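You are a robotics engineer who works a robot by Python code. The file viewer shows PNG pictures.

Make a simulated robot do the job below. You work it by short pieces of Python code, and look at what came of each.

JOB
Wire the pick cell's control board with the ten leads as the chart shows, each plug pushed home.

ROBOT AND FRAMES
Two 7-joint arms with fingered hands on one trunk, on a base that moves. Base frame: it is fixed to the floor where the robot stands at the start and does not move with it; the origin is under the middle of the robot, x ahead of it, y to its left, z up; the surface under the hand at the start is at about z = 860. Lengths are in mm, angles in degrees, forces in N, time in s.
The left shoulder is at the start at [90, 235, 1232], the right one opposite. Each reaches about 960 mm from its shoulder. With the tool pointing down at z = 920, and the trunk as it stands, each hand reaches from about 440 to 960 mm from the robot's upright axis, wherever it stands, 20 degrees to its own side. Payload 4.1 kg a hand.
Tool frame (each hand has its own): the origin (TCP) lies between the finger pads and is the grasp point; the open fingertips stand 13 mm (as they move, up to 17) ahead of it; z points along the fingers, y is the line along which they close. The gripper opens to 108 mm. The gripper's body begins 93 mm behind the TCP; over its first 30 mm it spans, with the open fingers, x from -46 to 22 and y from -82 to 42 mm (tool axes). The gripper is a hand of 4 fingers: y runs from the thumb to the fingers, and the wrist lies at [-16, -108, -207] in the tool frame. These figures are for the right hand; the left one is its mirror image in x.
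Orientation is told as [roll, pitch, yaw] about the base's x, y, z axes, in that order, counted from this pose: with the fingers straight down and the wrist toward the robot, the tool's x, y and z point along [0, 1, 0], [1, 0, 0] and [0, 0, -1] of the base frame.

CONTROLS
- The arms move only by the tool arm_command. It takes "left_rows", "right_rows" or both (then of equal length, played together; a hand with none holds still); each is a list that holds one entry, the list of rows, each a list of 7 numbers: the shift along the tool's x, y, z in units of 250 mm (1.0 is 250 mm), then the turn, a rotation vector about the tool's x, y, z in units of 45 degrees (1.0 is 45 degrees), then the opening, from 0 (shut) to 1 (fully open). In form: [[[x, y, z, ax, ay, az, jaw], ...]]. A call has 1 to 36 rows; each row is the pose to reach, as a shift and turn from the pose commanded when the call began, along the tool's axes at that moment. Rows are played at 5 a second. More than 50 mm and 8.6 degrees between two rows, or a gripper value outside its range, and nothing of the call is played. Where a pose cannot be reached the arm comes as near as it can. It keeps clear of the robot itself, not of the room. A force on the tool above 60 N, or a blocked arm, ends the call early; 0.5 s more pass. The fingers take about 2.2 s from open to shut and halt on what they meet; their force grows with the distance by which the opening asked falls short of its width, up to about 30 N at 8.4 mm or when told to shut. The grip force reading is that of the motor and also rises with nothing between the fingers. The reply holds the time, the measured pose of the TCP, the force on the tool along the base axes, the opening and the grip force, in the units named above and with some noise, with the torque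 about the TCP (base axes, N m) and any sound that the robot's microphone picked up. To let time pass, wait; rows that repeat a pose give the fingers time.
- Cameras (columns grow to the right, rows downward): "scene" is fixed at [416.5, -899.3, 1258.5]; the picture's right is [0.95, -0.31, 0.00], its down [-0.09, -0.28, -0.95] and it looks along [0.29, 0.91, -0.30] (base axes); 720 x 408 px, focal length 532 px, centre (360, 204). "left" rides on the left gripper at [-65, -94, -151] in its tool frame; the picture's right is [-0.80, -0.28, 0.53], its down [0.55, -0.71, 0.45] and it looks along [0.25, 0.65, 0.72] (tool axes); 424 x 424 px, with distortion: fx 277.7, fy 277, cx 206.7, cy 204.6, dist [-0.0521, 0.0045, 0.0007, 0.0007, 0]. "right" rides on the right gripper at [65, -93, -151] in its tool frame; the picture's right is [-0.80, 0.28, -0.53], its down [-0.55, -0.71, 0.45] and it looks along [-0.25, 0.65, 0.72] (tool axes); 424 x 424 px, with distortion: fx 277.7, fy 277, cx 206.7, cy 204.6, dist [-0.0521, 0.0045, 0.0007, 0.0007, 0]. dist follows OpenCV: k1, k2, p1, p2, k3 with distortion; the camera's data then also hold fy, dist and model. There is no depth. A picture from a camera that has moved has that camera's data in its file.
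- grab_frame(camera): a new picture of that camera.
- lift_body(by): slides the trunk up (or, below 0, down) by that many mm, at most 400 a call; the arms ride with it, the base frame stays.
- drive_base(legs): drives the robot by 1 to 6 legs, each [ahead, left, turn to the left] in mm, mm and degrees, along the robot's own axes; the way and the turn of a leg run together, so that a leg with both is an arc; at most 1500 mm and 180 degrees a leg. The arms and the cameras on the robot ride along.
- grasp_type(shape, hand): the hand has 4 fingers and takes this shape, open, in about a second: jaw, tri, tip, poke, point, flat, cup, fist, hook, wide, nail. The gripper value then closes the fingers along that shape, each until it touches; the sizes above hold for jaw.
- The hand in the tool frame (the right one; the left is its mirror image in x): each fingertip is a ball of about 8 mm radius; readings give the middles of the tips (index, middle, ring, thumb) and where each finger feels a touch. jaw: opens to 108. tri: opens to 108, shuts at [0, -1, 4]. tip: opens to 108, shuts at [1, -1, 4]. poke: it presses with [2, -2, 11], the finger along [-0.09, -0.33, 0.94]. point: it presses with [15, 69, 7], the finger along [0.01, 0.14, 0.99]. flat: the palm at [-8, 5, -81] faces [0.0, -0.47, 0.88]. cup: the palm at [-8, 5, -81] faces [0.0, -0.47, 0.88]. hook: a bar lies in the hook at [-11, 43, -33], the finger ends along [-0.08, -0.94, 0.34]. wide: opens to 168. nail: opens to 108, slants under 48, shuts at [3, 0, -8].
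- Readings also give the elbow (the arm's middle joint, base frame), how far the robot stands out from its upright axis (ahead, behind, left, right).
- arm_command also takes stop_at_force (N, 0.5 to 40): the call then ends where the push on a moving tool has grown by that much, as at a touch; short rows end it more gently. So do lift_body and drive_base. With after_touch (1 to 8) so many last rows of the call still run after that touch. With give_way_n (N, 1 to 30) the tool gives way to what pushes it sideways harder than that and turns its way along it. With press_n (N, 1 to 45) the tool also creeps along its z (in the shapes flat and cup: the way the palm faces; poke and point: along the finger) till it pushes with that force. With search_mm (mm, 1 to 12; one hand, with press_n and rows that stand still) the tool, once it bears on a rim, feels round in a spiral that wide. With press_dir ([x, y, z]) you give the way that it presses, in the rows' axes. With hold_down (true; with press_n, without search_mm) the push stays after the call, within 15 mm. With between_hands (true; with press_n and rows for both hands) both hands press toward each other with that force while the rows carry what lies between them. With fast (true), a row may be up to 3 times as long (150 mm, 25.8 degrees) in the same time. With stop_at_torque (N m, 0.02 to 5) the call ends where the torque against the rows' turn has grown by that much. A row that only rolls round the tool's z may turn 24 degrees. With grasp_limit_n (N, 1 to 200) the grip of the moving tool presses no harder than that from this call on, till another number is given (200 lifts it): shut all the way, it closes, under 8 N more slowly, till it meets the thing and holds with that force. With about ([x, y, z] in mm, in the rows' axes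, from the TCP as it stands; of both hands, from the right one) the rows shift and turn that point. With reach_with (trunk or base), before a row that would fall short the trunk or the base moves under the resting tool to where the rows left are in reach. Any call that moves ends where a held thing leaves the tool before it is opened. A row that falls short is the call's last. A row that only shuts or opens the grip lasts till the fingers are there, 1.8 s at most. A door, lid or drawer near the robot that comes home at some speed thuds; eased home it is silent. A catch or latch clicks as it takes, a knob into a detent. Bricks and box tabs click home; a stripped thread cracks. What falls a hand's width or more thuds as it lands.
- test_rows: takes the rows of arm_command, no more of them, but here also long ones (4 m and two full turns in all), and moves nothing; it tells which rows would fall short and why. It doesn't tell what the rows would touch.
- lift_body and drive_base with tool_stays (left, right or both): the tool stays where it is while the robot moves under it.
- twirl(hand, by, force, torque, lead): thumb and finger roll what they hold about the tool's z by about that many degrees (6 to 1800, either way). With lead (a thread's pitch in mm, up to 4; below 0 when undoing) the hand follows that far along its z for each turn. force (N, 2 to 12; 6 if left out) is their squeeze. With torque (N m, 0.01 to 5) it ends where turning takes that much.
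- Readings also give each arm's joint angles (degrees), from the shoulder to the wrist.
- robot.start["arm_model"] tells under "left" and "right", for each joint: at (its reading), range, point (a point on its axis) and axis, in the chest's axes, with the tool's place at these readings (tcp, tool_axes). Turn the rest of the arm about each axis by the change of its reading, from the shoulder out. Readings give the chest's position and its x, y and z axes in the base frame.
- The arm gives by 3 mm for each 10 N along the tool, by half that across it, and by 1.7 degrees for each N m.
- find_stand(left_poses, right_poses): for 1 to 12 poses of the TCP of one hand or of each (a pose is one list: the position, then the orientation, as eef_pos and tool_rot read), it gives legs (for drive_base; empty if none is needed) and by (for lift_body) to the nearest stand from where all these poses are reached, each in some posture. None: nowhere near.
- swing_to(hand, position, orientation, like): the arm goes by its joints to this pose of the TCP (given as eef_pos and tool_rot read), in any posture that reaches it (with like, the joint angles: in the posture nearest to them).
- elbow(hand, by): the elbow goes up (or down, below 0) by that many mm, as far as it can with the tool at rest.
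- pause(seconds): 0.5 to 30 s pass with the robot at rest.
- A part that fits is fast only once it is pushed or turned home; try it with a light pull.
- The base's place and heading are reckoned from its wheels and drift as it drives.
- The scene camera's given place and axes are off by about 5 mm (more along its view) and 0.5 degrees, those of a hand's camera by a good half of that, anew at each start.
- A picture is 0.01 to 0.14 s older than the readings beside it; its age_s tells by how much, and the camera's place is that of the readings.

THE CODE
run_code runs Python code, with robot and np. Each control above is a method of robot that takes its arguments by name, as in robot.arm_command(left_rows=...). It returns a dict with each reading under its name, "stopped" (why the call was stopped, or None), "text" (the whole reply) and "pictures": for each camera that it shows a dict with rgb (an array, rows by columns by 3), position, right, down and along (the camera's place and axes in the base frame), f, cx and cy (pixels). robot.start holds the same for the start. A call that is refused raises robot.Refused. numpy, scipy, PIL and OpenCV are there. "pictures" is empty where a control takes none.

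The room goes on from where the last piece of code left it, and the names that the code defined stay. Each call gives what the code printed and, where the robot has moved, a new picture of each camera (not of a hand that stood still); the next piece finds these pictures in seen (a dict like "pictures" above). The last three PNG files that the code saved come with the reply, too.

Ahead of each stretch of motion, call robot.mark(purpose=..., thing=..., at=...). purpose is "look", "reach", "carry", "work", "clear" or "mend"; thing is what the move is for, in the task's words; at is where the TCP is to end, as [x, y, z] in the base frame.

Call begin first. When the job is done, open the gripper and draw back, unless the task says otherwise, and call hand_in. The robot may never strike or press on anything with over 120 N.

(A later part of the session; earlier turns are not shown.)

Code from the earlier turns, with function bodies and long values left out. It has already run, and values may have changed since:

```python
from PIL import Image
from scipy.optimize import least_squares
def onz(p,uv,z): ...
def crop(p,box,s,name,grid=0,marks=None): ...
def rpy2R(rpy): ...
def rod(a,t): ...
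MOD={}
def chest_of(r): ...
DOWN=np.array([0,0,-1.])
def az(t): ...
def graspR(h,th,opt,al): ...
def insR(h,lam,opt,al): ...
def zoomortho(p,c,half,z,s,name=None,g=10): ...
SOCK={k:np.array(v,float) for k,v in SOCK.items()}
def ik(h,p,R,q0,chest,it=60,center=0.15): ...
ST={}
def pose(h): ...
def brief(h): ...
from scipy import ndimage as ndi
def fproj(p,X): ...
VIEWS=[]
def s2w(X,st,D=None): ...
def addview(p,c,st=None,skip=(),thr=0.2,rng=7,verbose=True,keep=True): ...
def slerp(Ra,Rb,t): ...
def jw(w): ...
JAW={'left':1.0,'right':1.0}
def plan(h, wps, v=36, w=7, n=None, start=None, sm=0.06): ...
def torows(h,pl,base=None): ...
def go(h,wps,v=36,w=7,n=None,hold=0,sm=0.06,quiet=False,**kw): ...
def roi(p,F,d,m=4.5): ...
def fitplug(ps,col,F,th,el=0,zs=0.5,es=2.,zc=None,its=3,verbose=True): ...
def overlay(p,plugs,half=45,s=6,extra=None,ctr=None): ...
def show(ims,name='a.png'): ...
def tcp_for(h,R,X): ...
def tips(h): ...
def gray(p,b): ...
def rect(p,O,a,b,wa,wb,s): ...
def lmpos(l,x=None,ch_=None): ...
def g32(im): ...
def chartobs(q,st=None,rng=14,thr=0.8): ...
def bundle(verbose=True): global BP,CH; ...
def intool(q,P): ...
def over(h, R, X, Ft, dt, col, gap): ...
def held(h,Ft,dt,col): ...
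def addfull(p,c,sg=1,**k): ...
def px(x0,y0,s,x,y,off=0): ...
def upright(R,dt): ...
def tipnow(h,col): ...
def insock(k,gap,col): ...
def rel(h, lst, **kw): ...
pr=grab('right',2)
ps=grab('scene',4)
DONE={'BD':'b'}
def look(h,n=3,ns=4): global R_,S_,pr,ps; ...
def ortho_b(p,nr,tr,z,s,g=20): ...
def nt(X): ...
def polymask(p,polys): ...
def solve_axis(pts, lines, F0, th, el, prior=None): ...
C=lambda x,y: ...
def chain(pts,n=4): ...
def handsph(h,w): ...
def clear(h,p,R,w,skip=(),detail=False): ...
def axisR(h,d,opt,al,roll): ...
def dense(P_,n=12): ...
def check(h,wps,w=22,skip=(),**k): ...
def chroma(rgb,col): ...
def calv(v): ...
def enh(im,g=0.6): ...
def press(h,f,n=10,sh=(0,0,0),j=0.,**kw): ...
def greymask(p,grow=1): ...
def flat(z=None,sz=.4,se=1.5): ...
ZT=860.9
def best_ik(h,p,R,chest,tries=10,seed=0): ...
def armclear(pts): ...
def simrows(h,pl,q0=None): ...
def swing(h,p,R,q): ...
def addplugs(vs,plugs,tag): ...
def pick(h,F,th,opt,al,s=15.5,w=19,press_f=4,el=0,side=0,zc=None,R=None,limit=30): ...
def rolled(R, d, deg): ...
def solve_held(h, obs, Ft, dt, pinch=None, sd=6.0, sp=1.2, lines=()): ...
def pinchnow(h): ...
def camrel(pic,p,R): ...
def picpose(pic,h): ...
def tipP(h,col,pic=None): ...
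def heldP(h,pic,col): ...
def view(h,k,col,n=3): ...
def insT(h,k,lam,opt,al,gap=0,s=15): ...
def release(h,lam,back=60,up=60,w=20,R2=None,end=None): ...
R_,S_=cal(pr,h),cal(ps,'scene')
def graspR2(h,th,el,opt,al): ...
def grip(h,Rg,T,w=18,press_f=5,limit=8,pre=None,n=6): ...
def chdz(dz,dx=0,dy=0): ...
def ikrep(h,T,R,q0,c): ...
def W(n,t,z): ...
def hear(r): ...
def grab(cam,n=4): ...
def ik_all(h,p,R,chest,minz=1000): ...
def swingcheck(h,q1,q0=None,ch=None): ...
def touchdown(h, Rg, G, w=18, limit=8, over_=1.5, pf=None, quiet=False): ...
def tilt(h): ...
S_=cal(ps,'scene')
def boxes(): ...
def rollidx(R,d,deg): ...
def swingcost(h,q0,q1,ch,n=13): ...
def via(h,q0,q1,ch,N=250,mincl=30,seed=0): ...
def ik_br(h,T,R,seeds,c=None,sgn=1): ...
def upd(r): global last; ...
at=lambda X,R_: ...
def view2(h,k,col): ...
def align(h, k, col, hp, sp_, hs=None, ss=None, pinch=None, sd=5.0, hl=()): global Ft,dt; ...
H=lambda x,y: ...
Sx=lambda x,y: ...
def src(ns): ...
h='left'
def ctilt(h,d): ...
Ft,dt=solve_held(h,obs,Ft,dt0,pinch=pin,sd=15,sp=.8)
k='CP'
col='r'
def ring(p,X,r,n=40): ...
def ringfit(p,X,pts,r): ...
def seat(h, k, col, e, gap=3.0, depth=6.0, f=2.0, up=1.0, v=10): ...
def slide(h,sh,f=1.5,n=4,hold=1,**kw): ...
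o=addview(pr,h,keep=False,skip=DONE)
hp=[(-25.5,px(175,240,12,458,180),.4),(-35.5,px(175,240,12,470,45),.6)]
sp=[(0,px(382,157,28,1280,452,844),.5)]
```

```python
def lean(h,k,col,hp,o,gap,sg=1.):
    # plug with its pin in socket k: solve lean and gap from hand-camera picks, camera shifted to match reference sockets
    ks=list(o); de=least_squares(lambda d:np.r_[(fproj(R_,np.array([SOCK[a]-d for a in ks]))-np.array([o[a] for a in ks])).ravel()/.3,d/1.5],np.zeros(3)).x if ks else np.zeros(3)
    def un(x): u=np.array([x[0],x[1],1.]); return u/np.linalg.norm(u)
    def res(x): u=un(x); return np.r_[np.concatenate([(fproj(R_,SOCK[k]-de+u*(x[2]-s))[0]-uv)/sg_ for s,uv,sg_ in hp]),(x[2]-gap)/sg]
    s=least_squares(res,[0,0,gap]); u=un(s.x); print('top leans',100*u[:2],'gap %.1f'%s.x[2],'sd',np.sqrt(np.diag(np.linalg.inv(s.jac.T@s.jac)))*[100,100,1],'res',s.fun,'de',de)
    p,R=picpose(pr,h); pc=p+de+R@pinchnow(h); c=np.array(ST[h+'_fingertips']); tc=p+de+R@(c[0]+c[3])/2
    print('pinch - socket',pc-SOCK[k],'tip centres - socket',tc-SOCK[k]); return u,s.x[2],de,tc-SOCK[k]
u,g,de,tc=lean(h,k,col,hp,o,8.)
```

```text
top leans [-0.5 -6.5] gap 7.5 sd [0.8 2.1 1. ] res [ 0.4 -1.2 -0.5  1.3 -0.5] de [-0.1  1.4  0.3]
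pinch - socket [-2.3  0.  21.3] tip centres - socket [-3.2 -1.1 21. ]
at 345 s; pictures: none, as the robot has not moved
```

```python
slide(h,[2.0,1.6,0],f=5,n=2,hold=1,grasp_limit_n=12)
view2(h,k,col)
```

```text
t 346.4 left pos [889.8, 286.5, 948.9] rot [-36.8, -8.7, 93.6] F [-0.8, -0.8, 1.9] T [-0.02, 0.02, -0.03] open 8.7 grip 12.5 q [79.5, 37.3, -98.1, 70.8, -137.7, 87.8, -13.3] tips [-2.6, 10.2, 4.6] [0.2, -12.7, 2.0] stopped None
   >> left_touch: [[-1.8, 5.6, 5.5], -, -, [-0.9, -6.6, 3.8]]
   >> left joints allow a turn about the tool's z of: [70.0, -260.0]
moved [ 3.   1.7 -0.7]
tilt idx -0 thumb 18 mean 9 | axial 1.7 -0.0 | touch dist 12.4 tips 23.2
tip-sock [ 1.6 -1.  -5. ]
at 347 s; pictures: scene, a.png
```

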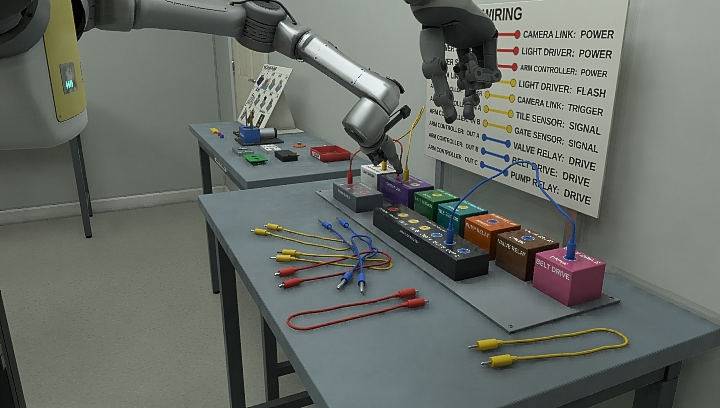

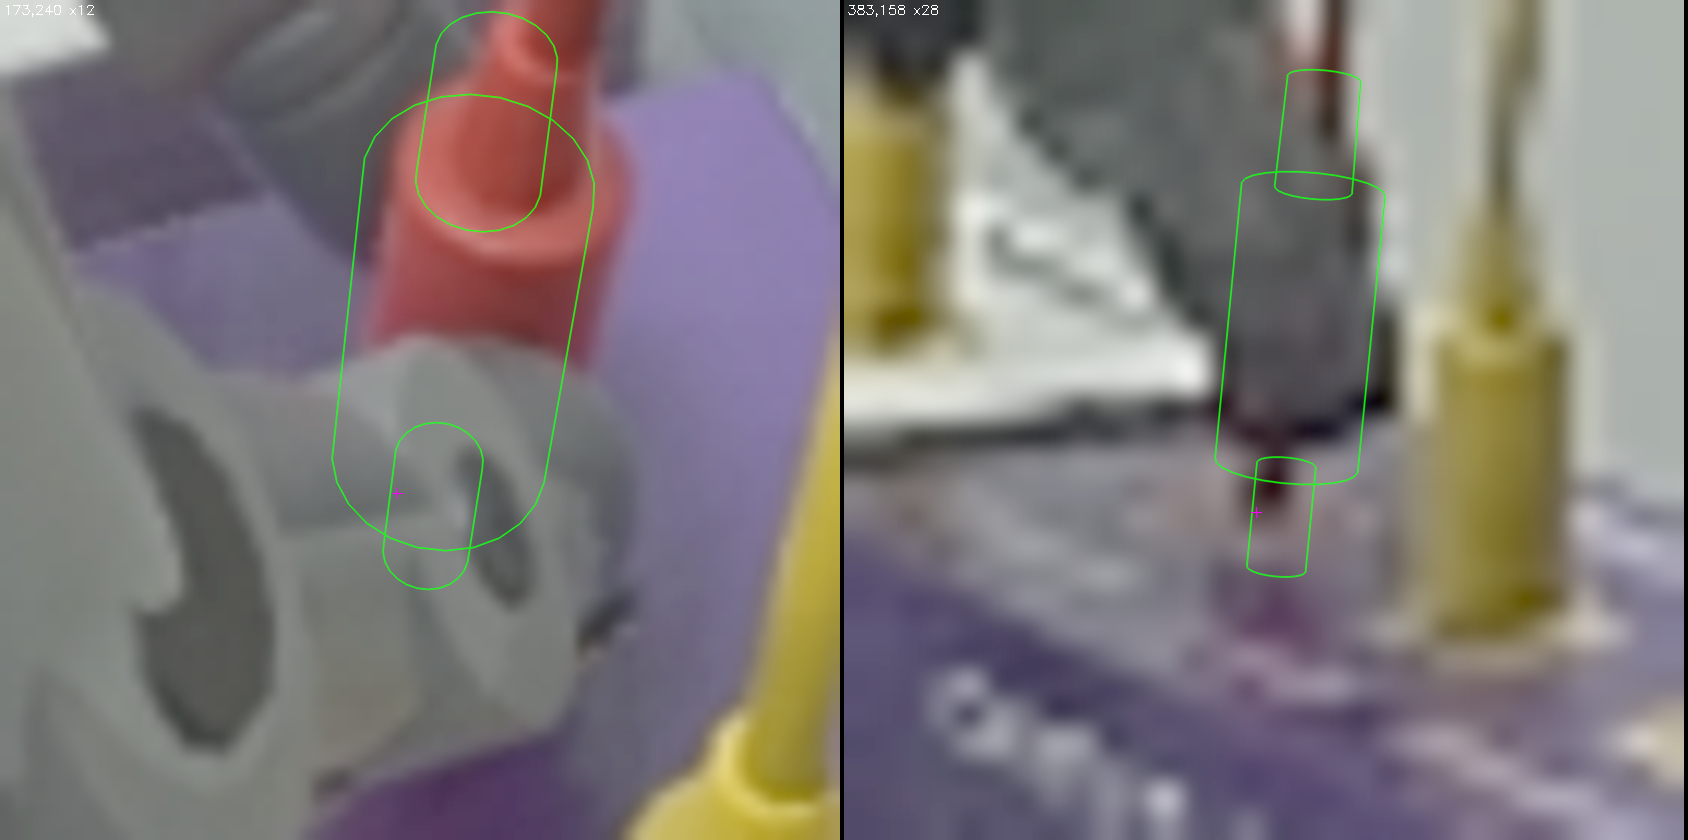

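```python
o=addview(pr,h,keep=False,skip=DONE)
hp=[(-25.5,px(173,240,12,513,172),.4),(-35.5,px(173,240,12,542,35),.6)]
u,g,de,tc=lean(h,k,col,hp,o,7.5)
look(h,3,12)
show([enh(crop(ps,(385,163,410,183),36,'c.png',marks=[fproj(S_,SOCK[k])[0]]),.7),enh(crop(pr,(185,228,265,308),9,'c.png'))])
```

```text
left PB(2.4,-1.8|0.09) PC(2.3,-1.7|0.05)
top leans [10.3 -6. ] gap 7.1 sd [1.1 2.3 1. ] res [ 0.1 -1.  -0.1  1.1 -0.4] de [-2.   1.3  0.8]
pinch - socket [-0.1  0.5 19.7] tip centres - socket [-1.  -0.5 20.5]
at 347 s; pictures: c.png, a.png
```

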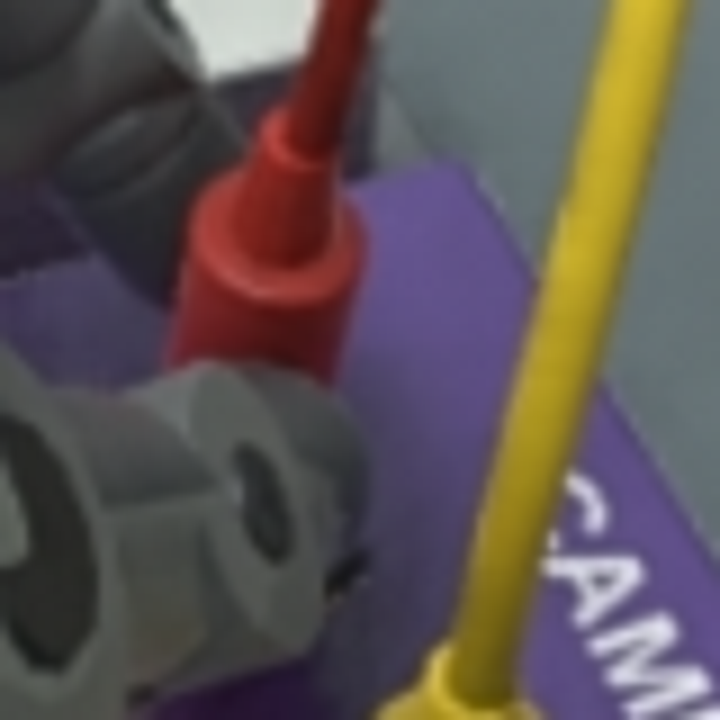

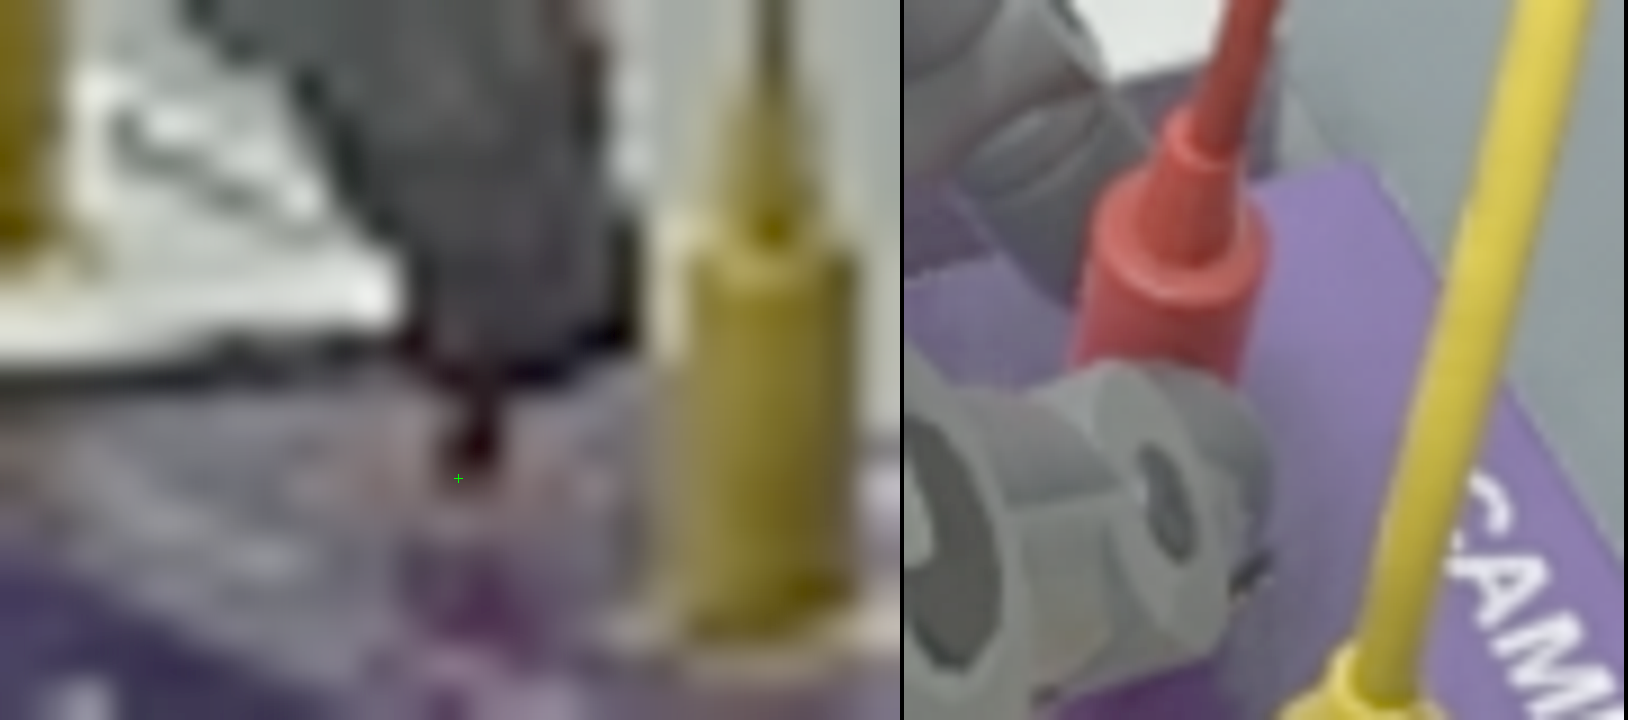

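```python
p0=pose(h)[0]
rel(h,[([-1.8,0.8,-2.5],0.),([-2.2,1,-6.5],0.),([-2,1,-10.5],0.)],stop_at_force=14,grasp_limit_n=15); brief(h); print('moved',pose(h)[0]-p0); ctilt(h,dt)
look(h,3,8)
show([enh(crop(ps,(385,163,410,183),36,'c.png',marks=[fproj(S_,SOCK[k])[0]]),.7),enh(crop(pr,(185,228,265,308),9,'c.png'))])
```

```text
!! heard: snap
t 347.7 left pos [887.0, 288.1, 941.3] rot [-37.1, -8.5, 93.6] F [-0.8, -2.2, 9.5] T [-0.06, -0.07, -0.05] open 7.8 grip 15.3 q [78.7, 37.0, -98.3, 70.4, -138.3, 87.4, -12.6] tips [-3.6, 9.4, 5.6] [-1.2, -12.3, 2.0] stopped None
   >> left_touch: [[-3.0, 5.9, 4.1], -, -, [-1.7, -7.1, 4.1]]
   >> left joints allow a turn about the tool's z of: [70.0, -260.0]
   >> heard: snap
moved [-2.8  1.6 -7.6]
tilt idx -22 thumb 19 mean -2 | axial -0.3 0.7 | touch dist 13.1 tips 22.1
at 348 s; pictures: scene, left, c.png, a.png
```

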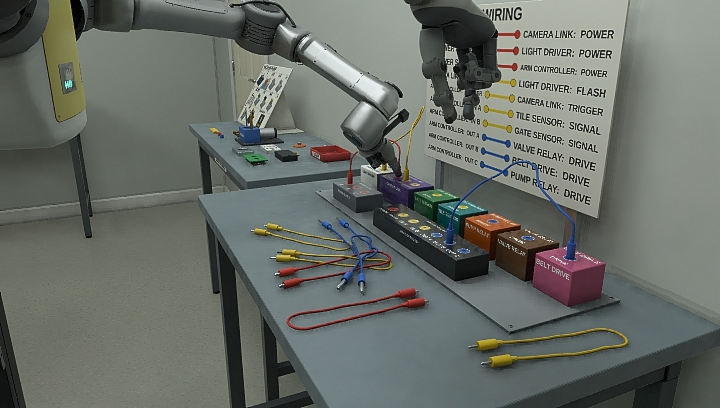

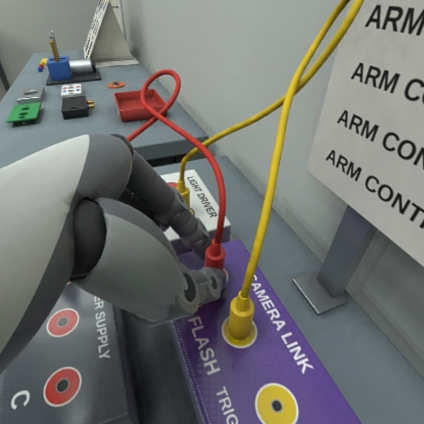

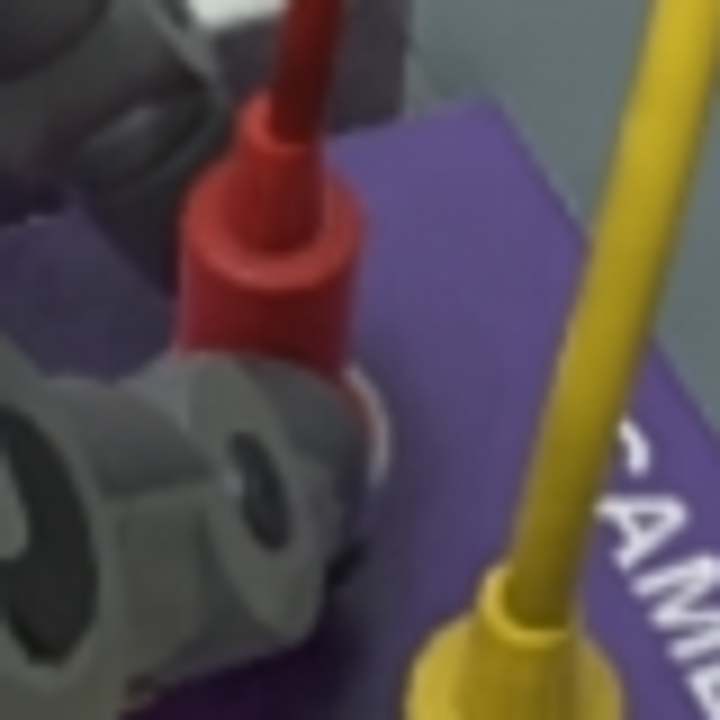

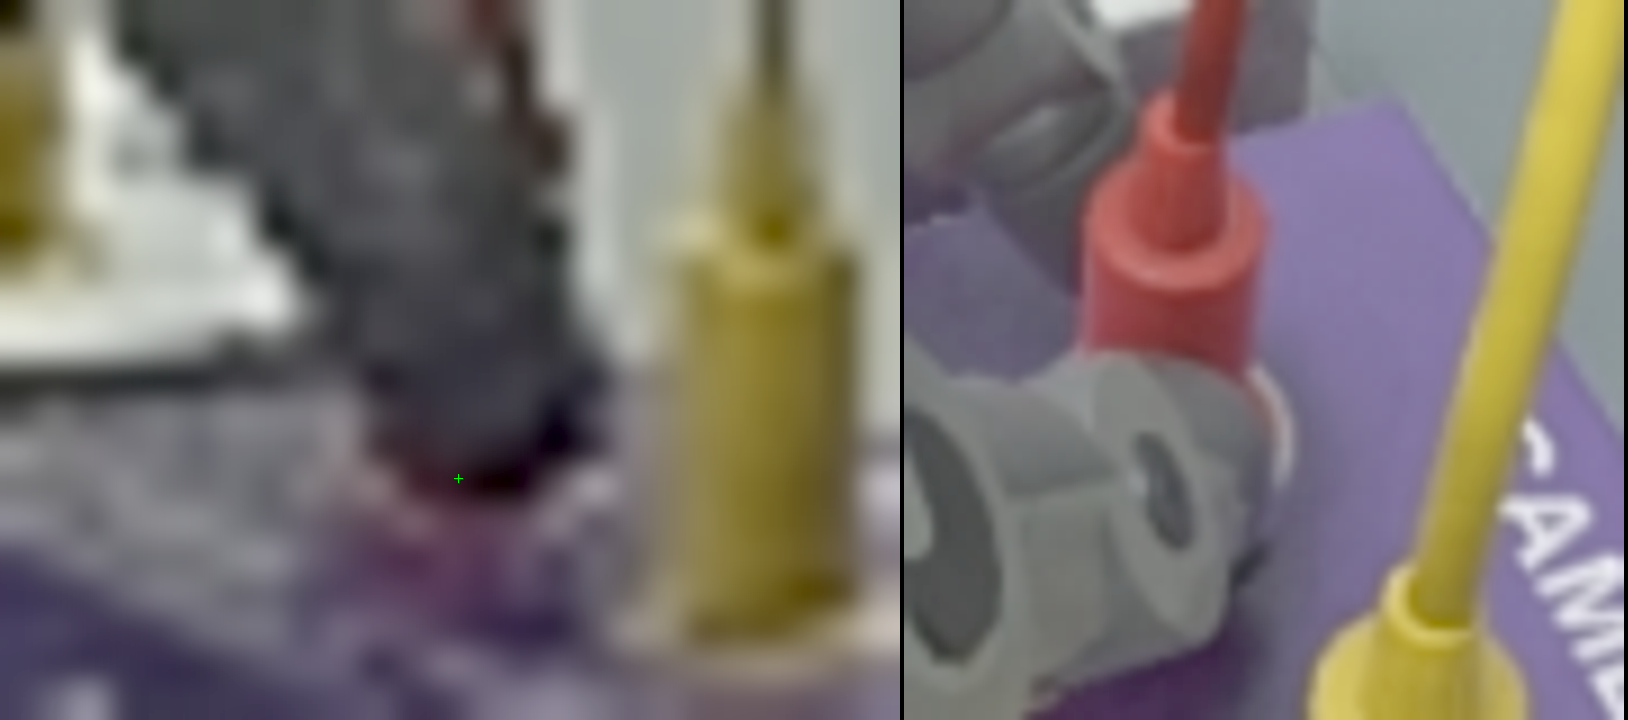

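```python
DONE['CP']='r'
c=np.array([680,-30,ZT])
for i,v in enumerate(VIEWS):
    q=calv(v); X=c if v['cam']=='scene' else s2w(c,v['stand']); uv=fproj(q,X)[0]
    print(i,v['cam'],v['stand'],q['position'].round(),uv.round(),round(np.linalg.norm(q['position']-X)))
crop(ps,(240,205,420,305),9,'c.png')
```

```text
0 scene 1 [ 419. -898. 1261.] [352. 261.] 991
1 left 0 [ 493.  147. 1301.] [427. 181.] 510
2 left 1 [ 620.  149. 1351.] [498. 261.] 525
3 right 0 [ 515. -211. 1282.] [-30. 184.] 487
4 right 1 [ 643. -209. 1333.] [-104.  273.] 506
5 right 1 [ 504. -242. 1020.] [  70. -175.] 318
6 right 1 [ 497. -240.  957.] [ 165. -177.] 295
7 right 1 [ 510. -250.  998.] [  95. -196.] 310
8 right 1 [ 753. -307. 1147.] [-2843.  2806.] 405
9 right 1 [ 725.  -54. 1116.] [360. 601.] 260
10 right 1 [ 830. -157. 1127.] [-169.  212.] 331
11 right 1 [ 661. -127. 1089.] [-224.  -48.] 249
12 right 1 [ 649. -129.  975.] [ -38. -105.] 154
13 right 1 [ 611. -260. 1188.] [-94.  93.] 406
14 left 1 [ 562.  276. 1058.] [1592.  667.] 383
15 left 1 [ 541.  253. 1138.] [711. 426.] 420
16 left 1 [576. 517. 933.] [191. 238.] 562
17 left 1 [ 823.  284. 1128.] [ -86276. -528435.] 436
18 left 1 [ 823.  284. 1128.] [ -86276. -528435.] 436
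19 left 1 [ 725.  286. 1180.] [243406. 758167.] 452
20 left 1 [ 689.  471. 1123.] [224. 100.] 565
21 left 1 [ 745.  353. 1007.] [268. -87.] 415
22 left 1 [ 697.  239. 1089.] [   9688. -154123.] 353
at 348 s; pictures: c.png
```

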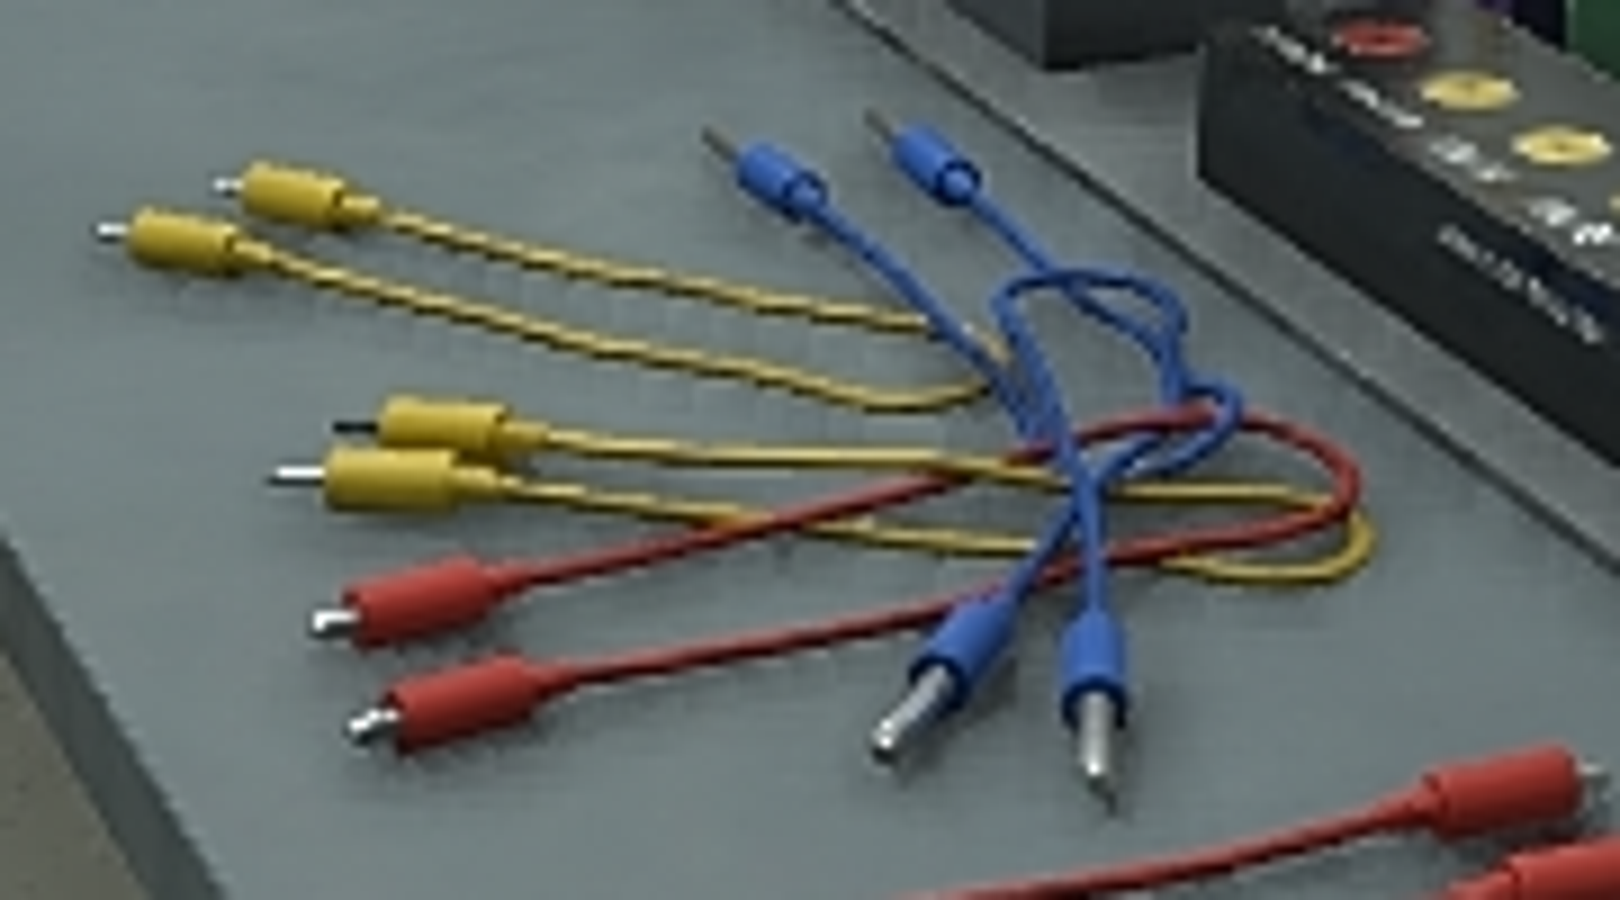

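```python
print(MOD['left']['rg'].tolist(),MOD['right']['rg'].tolist(),ST['right_joint angles'],ST['chest position'])
def Bpose(h,X,yaw,pitch,al=34):
    # pitch 0: plug flat with heading yaw; pitch 90: plug upright, hand leaning from yaw
    R=graspR(h,yaw,'B',al); R=rod(np.cross([0,0,1.],az(yaw)),np.radians(pitch))@R
    return tcp_for(h,R,X),R
def cont(h,q0,keys,ch=None,n=8,al=34,center=0.15):
    ch=chest_of(ST) if ch is None else ch; q=np.array(q0,float); m=MOD[h]; mg=99; worst=0; big=0; tot=0; q6=99
    for a,b in zip(keys,keys[1:]):
        for t in np.arange(1,n+1)/n:
            X=np.array(a[0])*(1-t)+np.array(b[0])*t; T,R=Bpose(h,X,a[1]*(1-t)+b[1]*t,a[2]*(1-t)+b[2]*t,al)
            q2,e,er,pts=ik(h,T,R,q,ch,it=14,center=center); big=max(big,np.abs(q2-q).max()); tot+=np.abs(q2-q).max(); q=q2; worst=max(worst,e+3*er); q6=min(q6,abs(q[5]))
            mg=min(mg,np.minimum(q-m['rg'][:,0],m['rg'][:,1]-q).min())
    return q,'q %s worst %.0f mg %.0f step %.0f tot %.0f |q6|min %.0f elb %s'%(q.round().astype(int).tolist(),worst,mg,big,tot,q6,pts[3].round())
q=ST['left_joint angles']; X0=SOCK['CP']+[0,0,16]; G=np.array([718,-191,868.])
for y in (5,365):
    print(y,cont('left',q,[(X0,183,90),([760,150,1030],(183*2+y)/3,80),([720,-80,980],(183+2*y)/3,40),(G,y,0)])[1])
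    print(y,cont('left',q,[(X0,183,90),([760,150,1030],(183*2+y)/3,40),([720,-80,980],(183+2*y)/3,10),(G,y,0)])[1])
for hh in ('left','right'):
    T,R=Bpose(hh,G,5,0); print(hh,ik_all(hh,T,R,chest_of(ST)))
```

```text
[[-66.0, 170.0], [-23.0, 147.0], [-147.0, 147.0], [2.0, 144.0], [-164.0, 164.0], [-115.0, 115.0], [-172.0, 172.0]] [[-66.0, 170.0], [-23.0, 147.0], [-147.0, 147.0], [2.0, 144.0], [-164.0, 164.0], [-115.0, 115.0], [-172.0, 172.0]] [115.0, 84.1, -123.7, 128.5, 59.5, -39.5, 54.5] [131.0, -2.0, 1307.4]
5 q [103, -14, -133, 84, -162, 56, -98] worst 52 mg 2 step 13 tot 160 |q6|min 56 elb [ 531.    9. 1319.]
5 q [104, -15, -134, 83, -162, 56, -96] worst 48 mg 2 step 11 tot 158 |q6|min 56 elb [ 526.    2. 1321.]
365 q [72, 8, -116, 84, -14, -55, 55] worst 0 mg 7 step 30 tot 264 |q6|min 13 elb [ 568.  188. 1175.]
365 q [61, 10, -103, 83, -17, -52, 39] worst 0 mg 5 step 17 tot 252 |q6|min 7 elb [ 541.  217. 1116.]
left [(33, [50, 10, -90, 82, -20, -50, 23], array([ 498.,  229., 1059.])), (33, [60, 10, -102, 83, -18, -52, 38], array([ 538.,  219., 1112.])), (33, [50, 10, -91, 82, -20, -50, 24], array([ 502.,  229., 1063.])), (33, [57, 10, -98, 83, -18, -51, 33], array([ 526.,  224., 1094.])), (33, [55, 10, -96, 83, -19, -51, 30], array([ 518.,  226., 1083.])), (33, [53, 10, -94, 83, -19, -50, 28], array([ 512.,  228., 1075.]))]
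right [(47, [55, 63, -100, 96, -90, -19, 96], array([ 449., -528., 1225.])), (46, [23, 57, -62, 98, -49, -1, 33], array([ 342., -538., 1108.])), (46, [23, 57, -62, 98, -52, 0, 37], array([ 342., -537., 1108.])), (43, [23, 57, -63, 101, -33, -3, 16], array([ 339., -537., 1106.])), (42, [22, 57, -63, 102, -27, -4, 10], array([ 337., -537., 1104.])), (39, [21, 56, -62, 105, -11, -7, -7], array([ 330., -535., 1097.])), (37, [19, 55, -60, 107, 0, -9, -20], array([ 324., -533., 1090.])), (29, [8, 44, -37, 115, 42, -27, -71], array([ 272., -490., 1024.]))]
at 348 s; pictures: none, as the robot has not moved
```

```python
p,R=pose(h); Rh=insR(h,187,'B',30)
Th=tcp_for(h,Rh,[735,-5,935])
l=az(183)
wps=[(p+[0,0,3],R,jw(13)),(p+[0,0,6]+l*3,R,jw(19)),(p+[0,0,20]+l*24,R,jw(19)),(np.array([800,215,1005.]),slerp(R,Rh,.5),jw(19)),(np.array([745,80,985.]),Rh,jw(19)),(Th,Rh,jw(19))]
pl=plan(h,wps,v=34,sm=.03); print(len(pl),[clear(h,a,b,max(14,j*108),('C','plugCP','cordCP'),True)[:2] for a,b,j in pl]); simrows(h,pl)
t=robot.test_rows(left_rows=[torows(h,pl)]); print(t['text'][:200])
```

```text
15 [(4.5, 'archY'), (4.0, 'archY'), (8.0, 'archY'), (19.4, 'cordPA'), (36.6, 'cordPA'), (61.6, 'cordPA'), (85.8, 'cordPA'), (85.8, 'ctrl'), (77.7, 'ctrl'), (74.6, 'ctrl'), (73.6, 'ctrl'), (65.8, 'ctrl'), (58.3, 'ctrl'), (55.5, 'ctrl'), (55.2, 'ctrl')]
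sim: q [81, 10, -89, 71, -124, 108, 5] worst 0 minmarg 6 arm 59 maxstep 6 elbow [ 588.  175. 1244.]
every row is in reach
left fingertips at the last pose, as now bent (base frame): [[737.0, 6.0, 931.0], [694.0, -11.0, 984.0], [675.0, -16.0, 982.0], [736.0, -16.0, 933.0]]
at 348 s; pictures: scene
```

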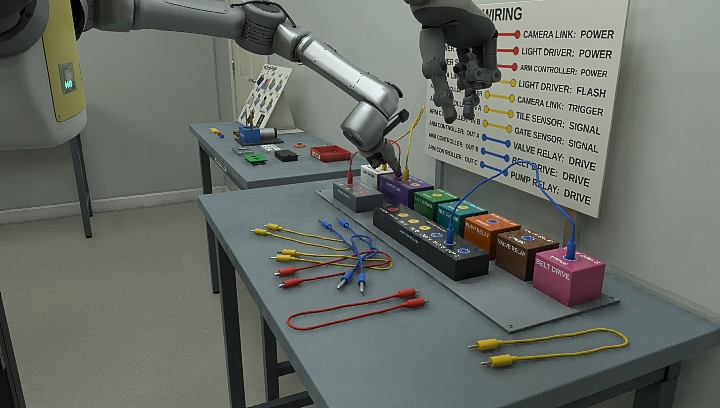

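```python
def letgo(h,w=19,up=2.5):
    rel(h,[([0,0,up],jw(12)),([0,0,up],jw(w))]); print('released',ST[h+'_ft_force'],ST[h+'_touch'])
Rh=insR(h,168,'B',25); Th=tcp_for(h,Rh,[738,0,930])
robot.mark(purpose='clear',thing='red plug in CAMERA LINK: POWER',at=[800,215,1005])
letgo(h)
p,R=pose(h)
wps=[(p+[0,0,16]+l*22,R,jw(19)),(np.array([800,215,1005.]),slerp(R,Rh,.4),jw(19)),(np.array([745,80,985.]),Rh,jw(19)),(Th,Rh,jw(19))]
robot.mark(purpose='reach',thing='red lead threaded through the pile (its cord)',at=[float(x) for x in Th])
go(h,wps,v=36,sm=.04)
look(h,4,8)
Image.fromarray(enh(np.array(Image.fromarray(pr['rgb']).resize((1272,1272),Image.BICUBIC)),.8)).save('h.png')
crop(ps,(320,110,440,200),10,'c.png')
```

```text
released [0.8, 1.1, 2.9] [None, None, None, [5.6, -17.0, 10.2]]
t 352.2 left pos [734.6, 0.2, 931.1] rot [-25.0, -0.1, 77.8] F [0.5, -0.5, 0.5] T [0.02, 0.01, 0.01] open 16.7 grip 0.0 q [82.8, 16.4, -93.0, 82.5, -126.6, 99.9, -7.2] tips [-0.8, 16.3, 4.7] [0.8, -18.4, 2.9] stopped None
   >> left joints allow a turn about the tool's z of: [90.0, -240.0]
   err [-1.7 -0.6 -1.6] ang 0.2
at 352 s; pictures: scene, left, h.png, c.png
```

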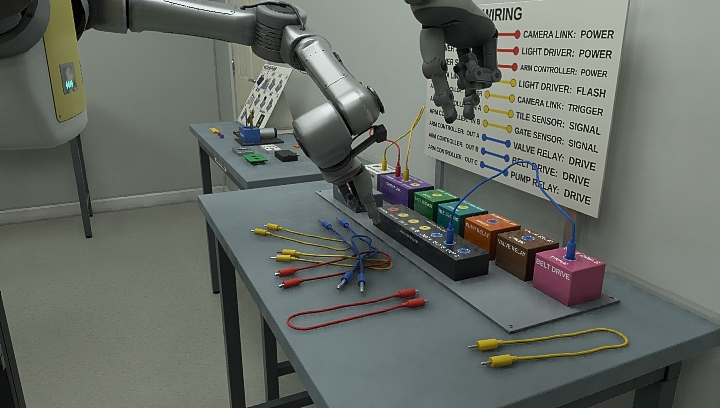

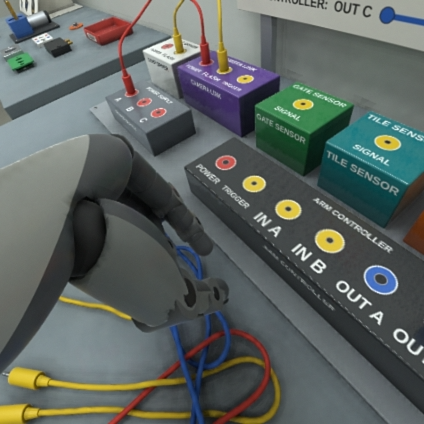

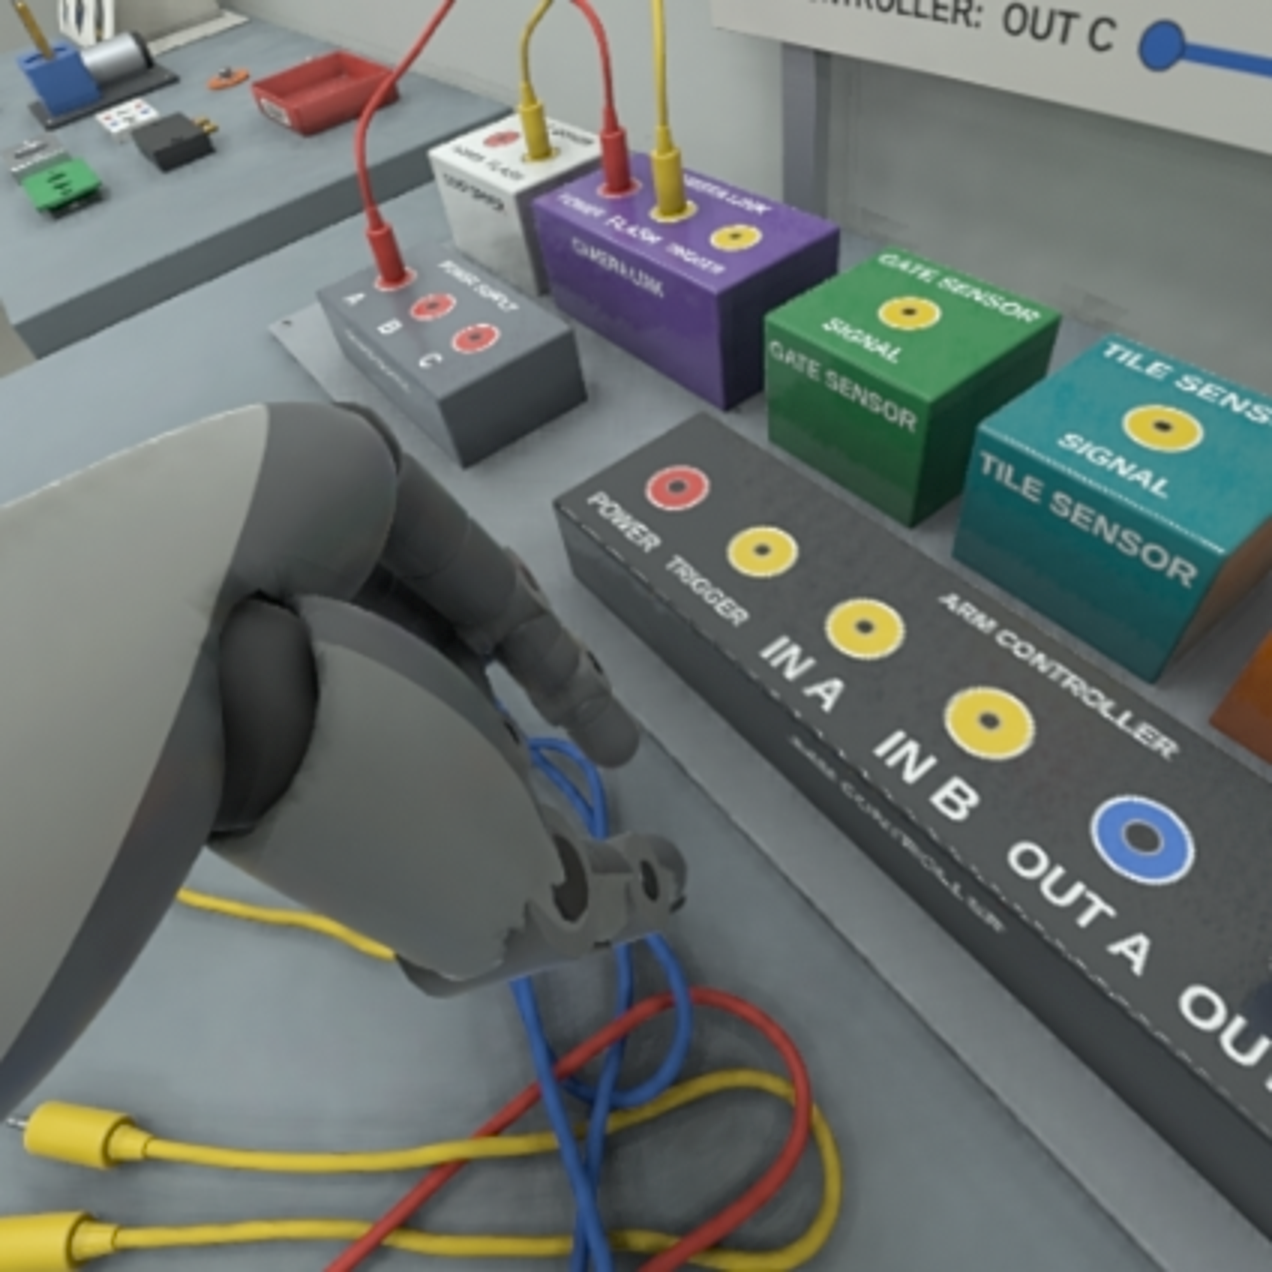

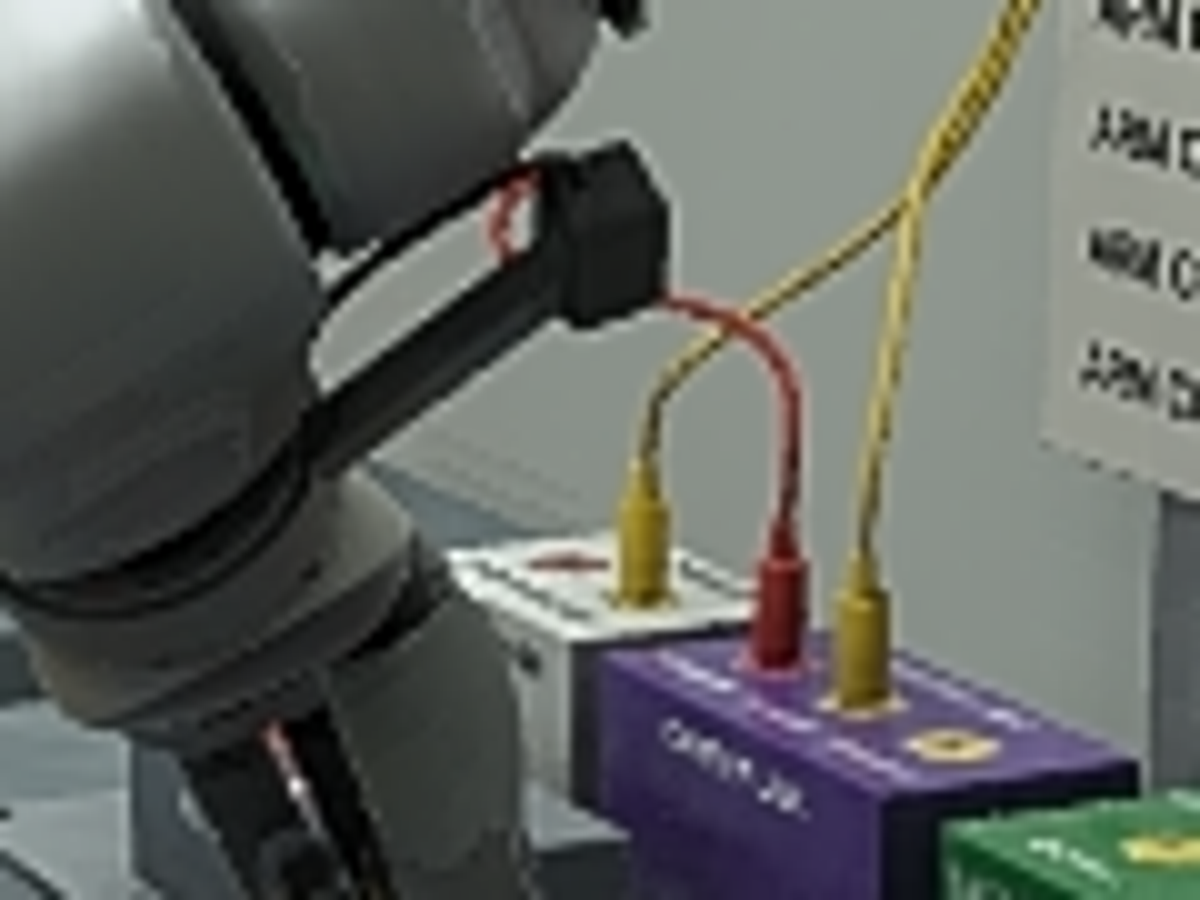

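```python
o=addview(pr,h,keep=False,skip=DONE)
def camshift(o):
    ks=list(o); return least_squares(lambda d:np.r_[(fproj(R_,np.array([SOCK[a]-d for a in ks]))-np.array([o[a] for a in ks])).ravel()/.3,d/2],np.zeros(3)).x
de=camshift(o); print('de',de)
def centre(p,uvs,col,rad=4):
    m=chroma(p['rgb'],col); out=[]; uvs=np.array(uvs,float); tg=np.gradient(uvs,axis=0); tg/=np.linalg.norm(tg,axis=1)[:,None]
    for u,t in zip(uvs,tg):
        n=np.array([-t[1],t[0]]); s=np.linspace(-rad,rad,33); v=ndi.map_coordinates(m,[u[1]+s*n[1],u[0]+s*n[0]],order=1); out.append(u+n*(v@s)/max(v.sum(),1e-6))
    return np.array(out)
A=centre(pr,[px(0,0,3,*a) for a in [(500,1115),(585,1052),(620,1027),(660,1003),(705,996),(740,1008),(780,1045),(800,1090),(802,1120),(790,1160),(760,1195),(700,1235),(660,1262)]],'r')
B=centre(ps,[px(240,205,9,*a) for a in [(900,490),(1020,455),(1120,425),(1180,412),(1260,420),(1320,450),(1350,480),(1345,505),(1300,520),(1200,545),(1130,560)]],'r',3)
from scipy.interpolate import splprep,splev
tck,_=splprep(B.T,s=.3,k=3); Bs=np.array(splev(np.linspace(0,1,400),tck)).T
for a in A:
    zs=np.arange(861,890,.25); X=np.array([onz(R_,a[None],z)[0]+de for z in zs]); d=np.linalg.norm(fproj(S_,X)[:,None]-Bs[None],axis=2).min(1); i=d.argmin()
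    print(a.round(1),X[i].round(1),'h %.1f'%(X[i][2]-ZT),'d %.2f'%d[i],'range',(zs[d<d[i]+.3][[0,-1]]+de[2]-ZT).round(1),nt(X[i])[0].round())
Image.fromarray(enh(zoomortho(R_,(715,-20),70,ZT+8,7),.8)).save('a.png')
```

```text
left PC(-1.1,-1.1|0.12) AP(-1.0,-1.1|0.04) AT(-1.0,-1.0|0.02) AIA(-1.0,-1.1|0.01) AIB(-1.0,-1.2|0.01) AOA(-1.0,-1.4|0.02) LP(-0.9,-0.9|0.10) CT(-0.8,-0.8|0.07) GS(-0.6,-0.8|0.05) TS(-0.6,-1.1|0.03)
de [ 1.2  1.4 -0.3]
[167.1 372.4] [675.6 -26.7 866.2] h 5.3 d 0.08 range [4.3 6. ] 666.0
[194.5 350.2] [701.1 -25.5 872.9] h 12.0 d 0.04 range [11.3 12.5] 692.0
[206.4 342.1] [711.5 -25.1 872.9] h 12.0 d 0.02 range [11.3 12.5] 702.0
[219.5 333.7] [723.1 -24.6 871.7] h 10.8 d 0.07 range [10.  11.5] 713.0
[234.5 331.7] [733.7 -29.3 871.7] h 10.8 d 0.04 range [10.3 11.5] 723.0
[246.2 335.5] [739.9 -36.1 870.9] h 10.0 d 0.08 range [ 9.3 10.8] 729.0
[260.3 347.2] [744.6 -47.6 866.9] h 6.0 d 0.05 range [4.  7.3] 732.0
[266.1 362.8] [742.  -58.5 867.4] h 6.5 d 0.06 range [4.5 9.8] 728.0
[267.2 372.9] [738.8 -64.2 867.9] h 7.0 d 0.04 range [ 6. 15.] 724.0
[262.5 386. ] [731.2 -69.1 868.2] h 7.3 d 0.03 range [ 6.8 24. ] 716.0
[252.7 397.7] [721.4 -71.5 868.2] h 7.3 d 0.03 range [6.8 7.8] 706.0
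[233.2 411.7] [705.6 -71.5 865.7] h 4.8 d 0.05 range [4.3 5.5] 690.0
[219.4 419.9] [695.  -70.9 865.2] h 4.3 d 0.05 range [3.8 4.8] 679.0
at 352 s; pictures: a.png
```

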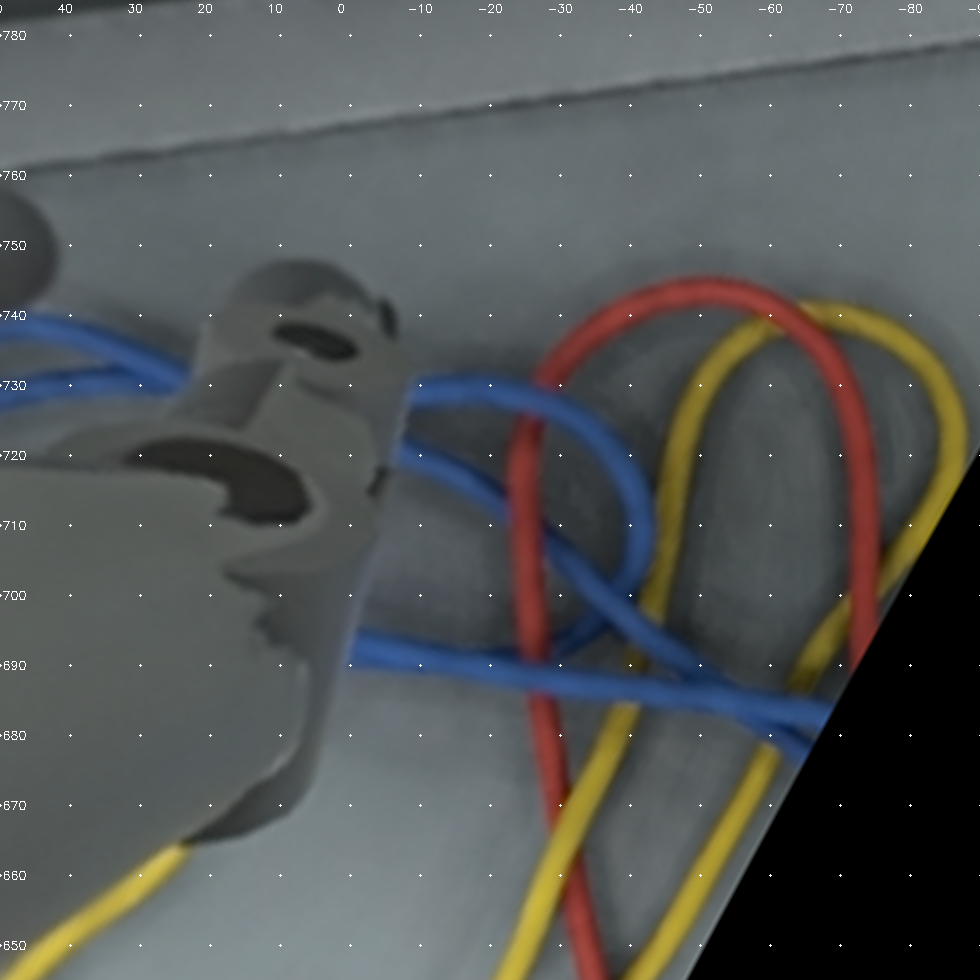

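```python
C0=np.array([741.,-38,ZT])
Rn=rpy2R([0,0,28]); Tn=C0+[0,0,36]-Rn@np.array([-3,0,0])
robot.mark(purpose='reach',thing='red lead threaded through the pile (its cord)',at=[float(x) for x in Tn-[0,0,30]])
wps=[(Tn+[-4,6,14],slerp(pose(h)[1],Rn,.8),jw(30)),(Tn,Rn,jw(14))]
simrows(h,plan(h,wps))
r=upd(robot.grasp_type(shape='nail',hand=h)); JAW[h]=ST['left_opening']/108; brief(h)
go(h,wps,w=6)
print(ST['left_fingertips'])
look(h,3,4)
show([enh(crop(pr,(150,220,290,360),6,'c.png'),.8),enh(crop(ps,(350,205,420,275),12,'c.png'),.8)])
```

```text
sim: q [86, 16, -99, 78, -124, 78, -61] worst 0 minmarg 16 arm 187 maxstep 7 elbow [ 599.  204. 1286.]
t 353.1 left pos [735.1, 0.3, 931.2] rot [-25.1, -0.1, 77.7] F [0.4, -0.8, -0.6] T [0.0, 0.02, -0.01] open 98.9 grip 0.1 q [82.8, 16.5, -93.0, 82.6, -126.6, 99.8, -7.2] tips [0.1, 60.9, 2.6] [6.8, -59.8, 1.9] stopped None
t 356.2 left pos [740.7, -34.3, 896.7] rot [0.2, 0.5, 27.9] F [0.0, 0.1, 0.2] T [-0.03, 0.02, 0.0] open 15.8 grip 6.8 q [86.7, 16.4, -99.6, 78.5, -123.9, 77.6, -61.0] tips [-3.2, 12.3, -9.3] [-1.1, -15.8, -9.5] stopped None
   >> left joints allow a turn about the tool's z of: [170.0, -100.0]
   err [ 1.1  1.1 -0.2] ang 0.5
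[[-3.2, 12.3, -9.3], [9.3, -4.1, -52.1], [27.2, -7.6, -60.8], [-1.1, -15.8, -9.5]]
at 356 s; pictures: scene, left, c.png, a.png
```

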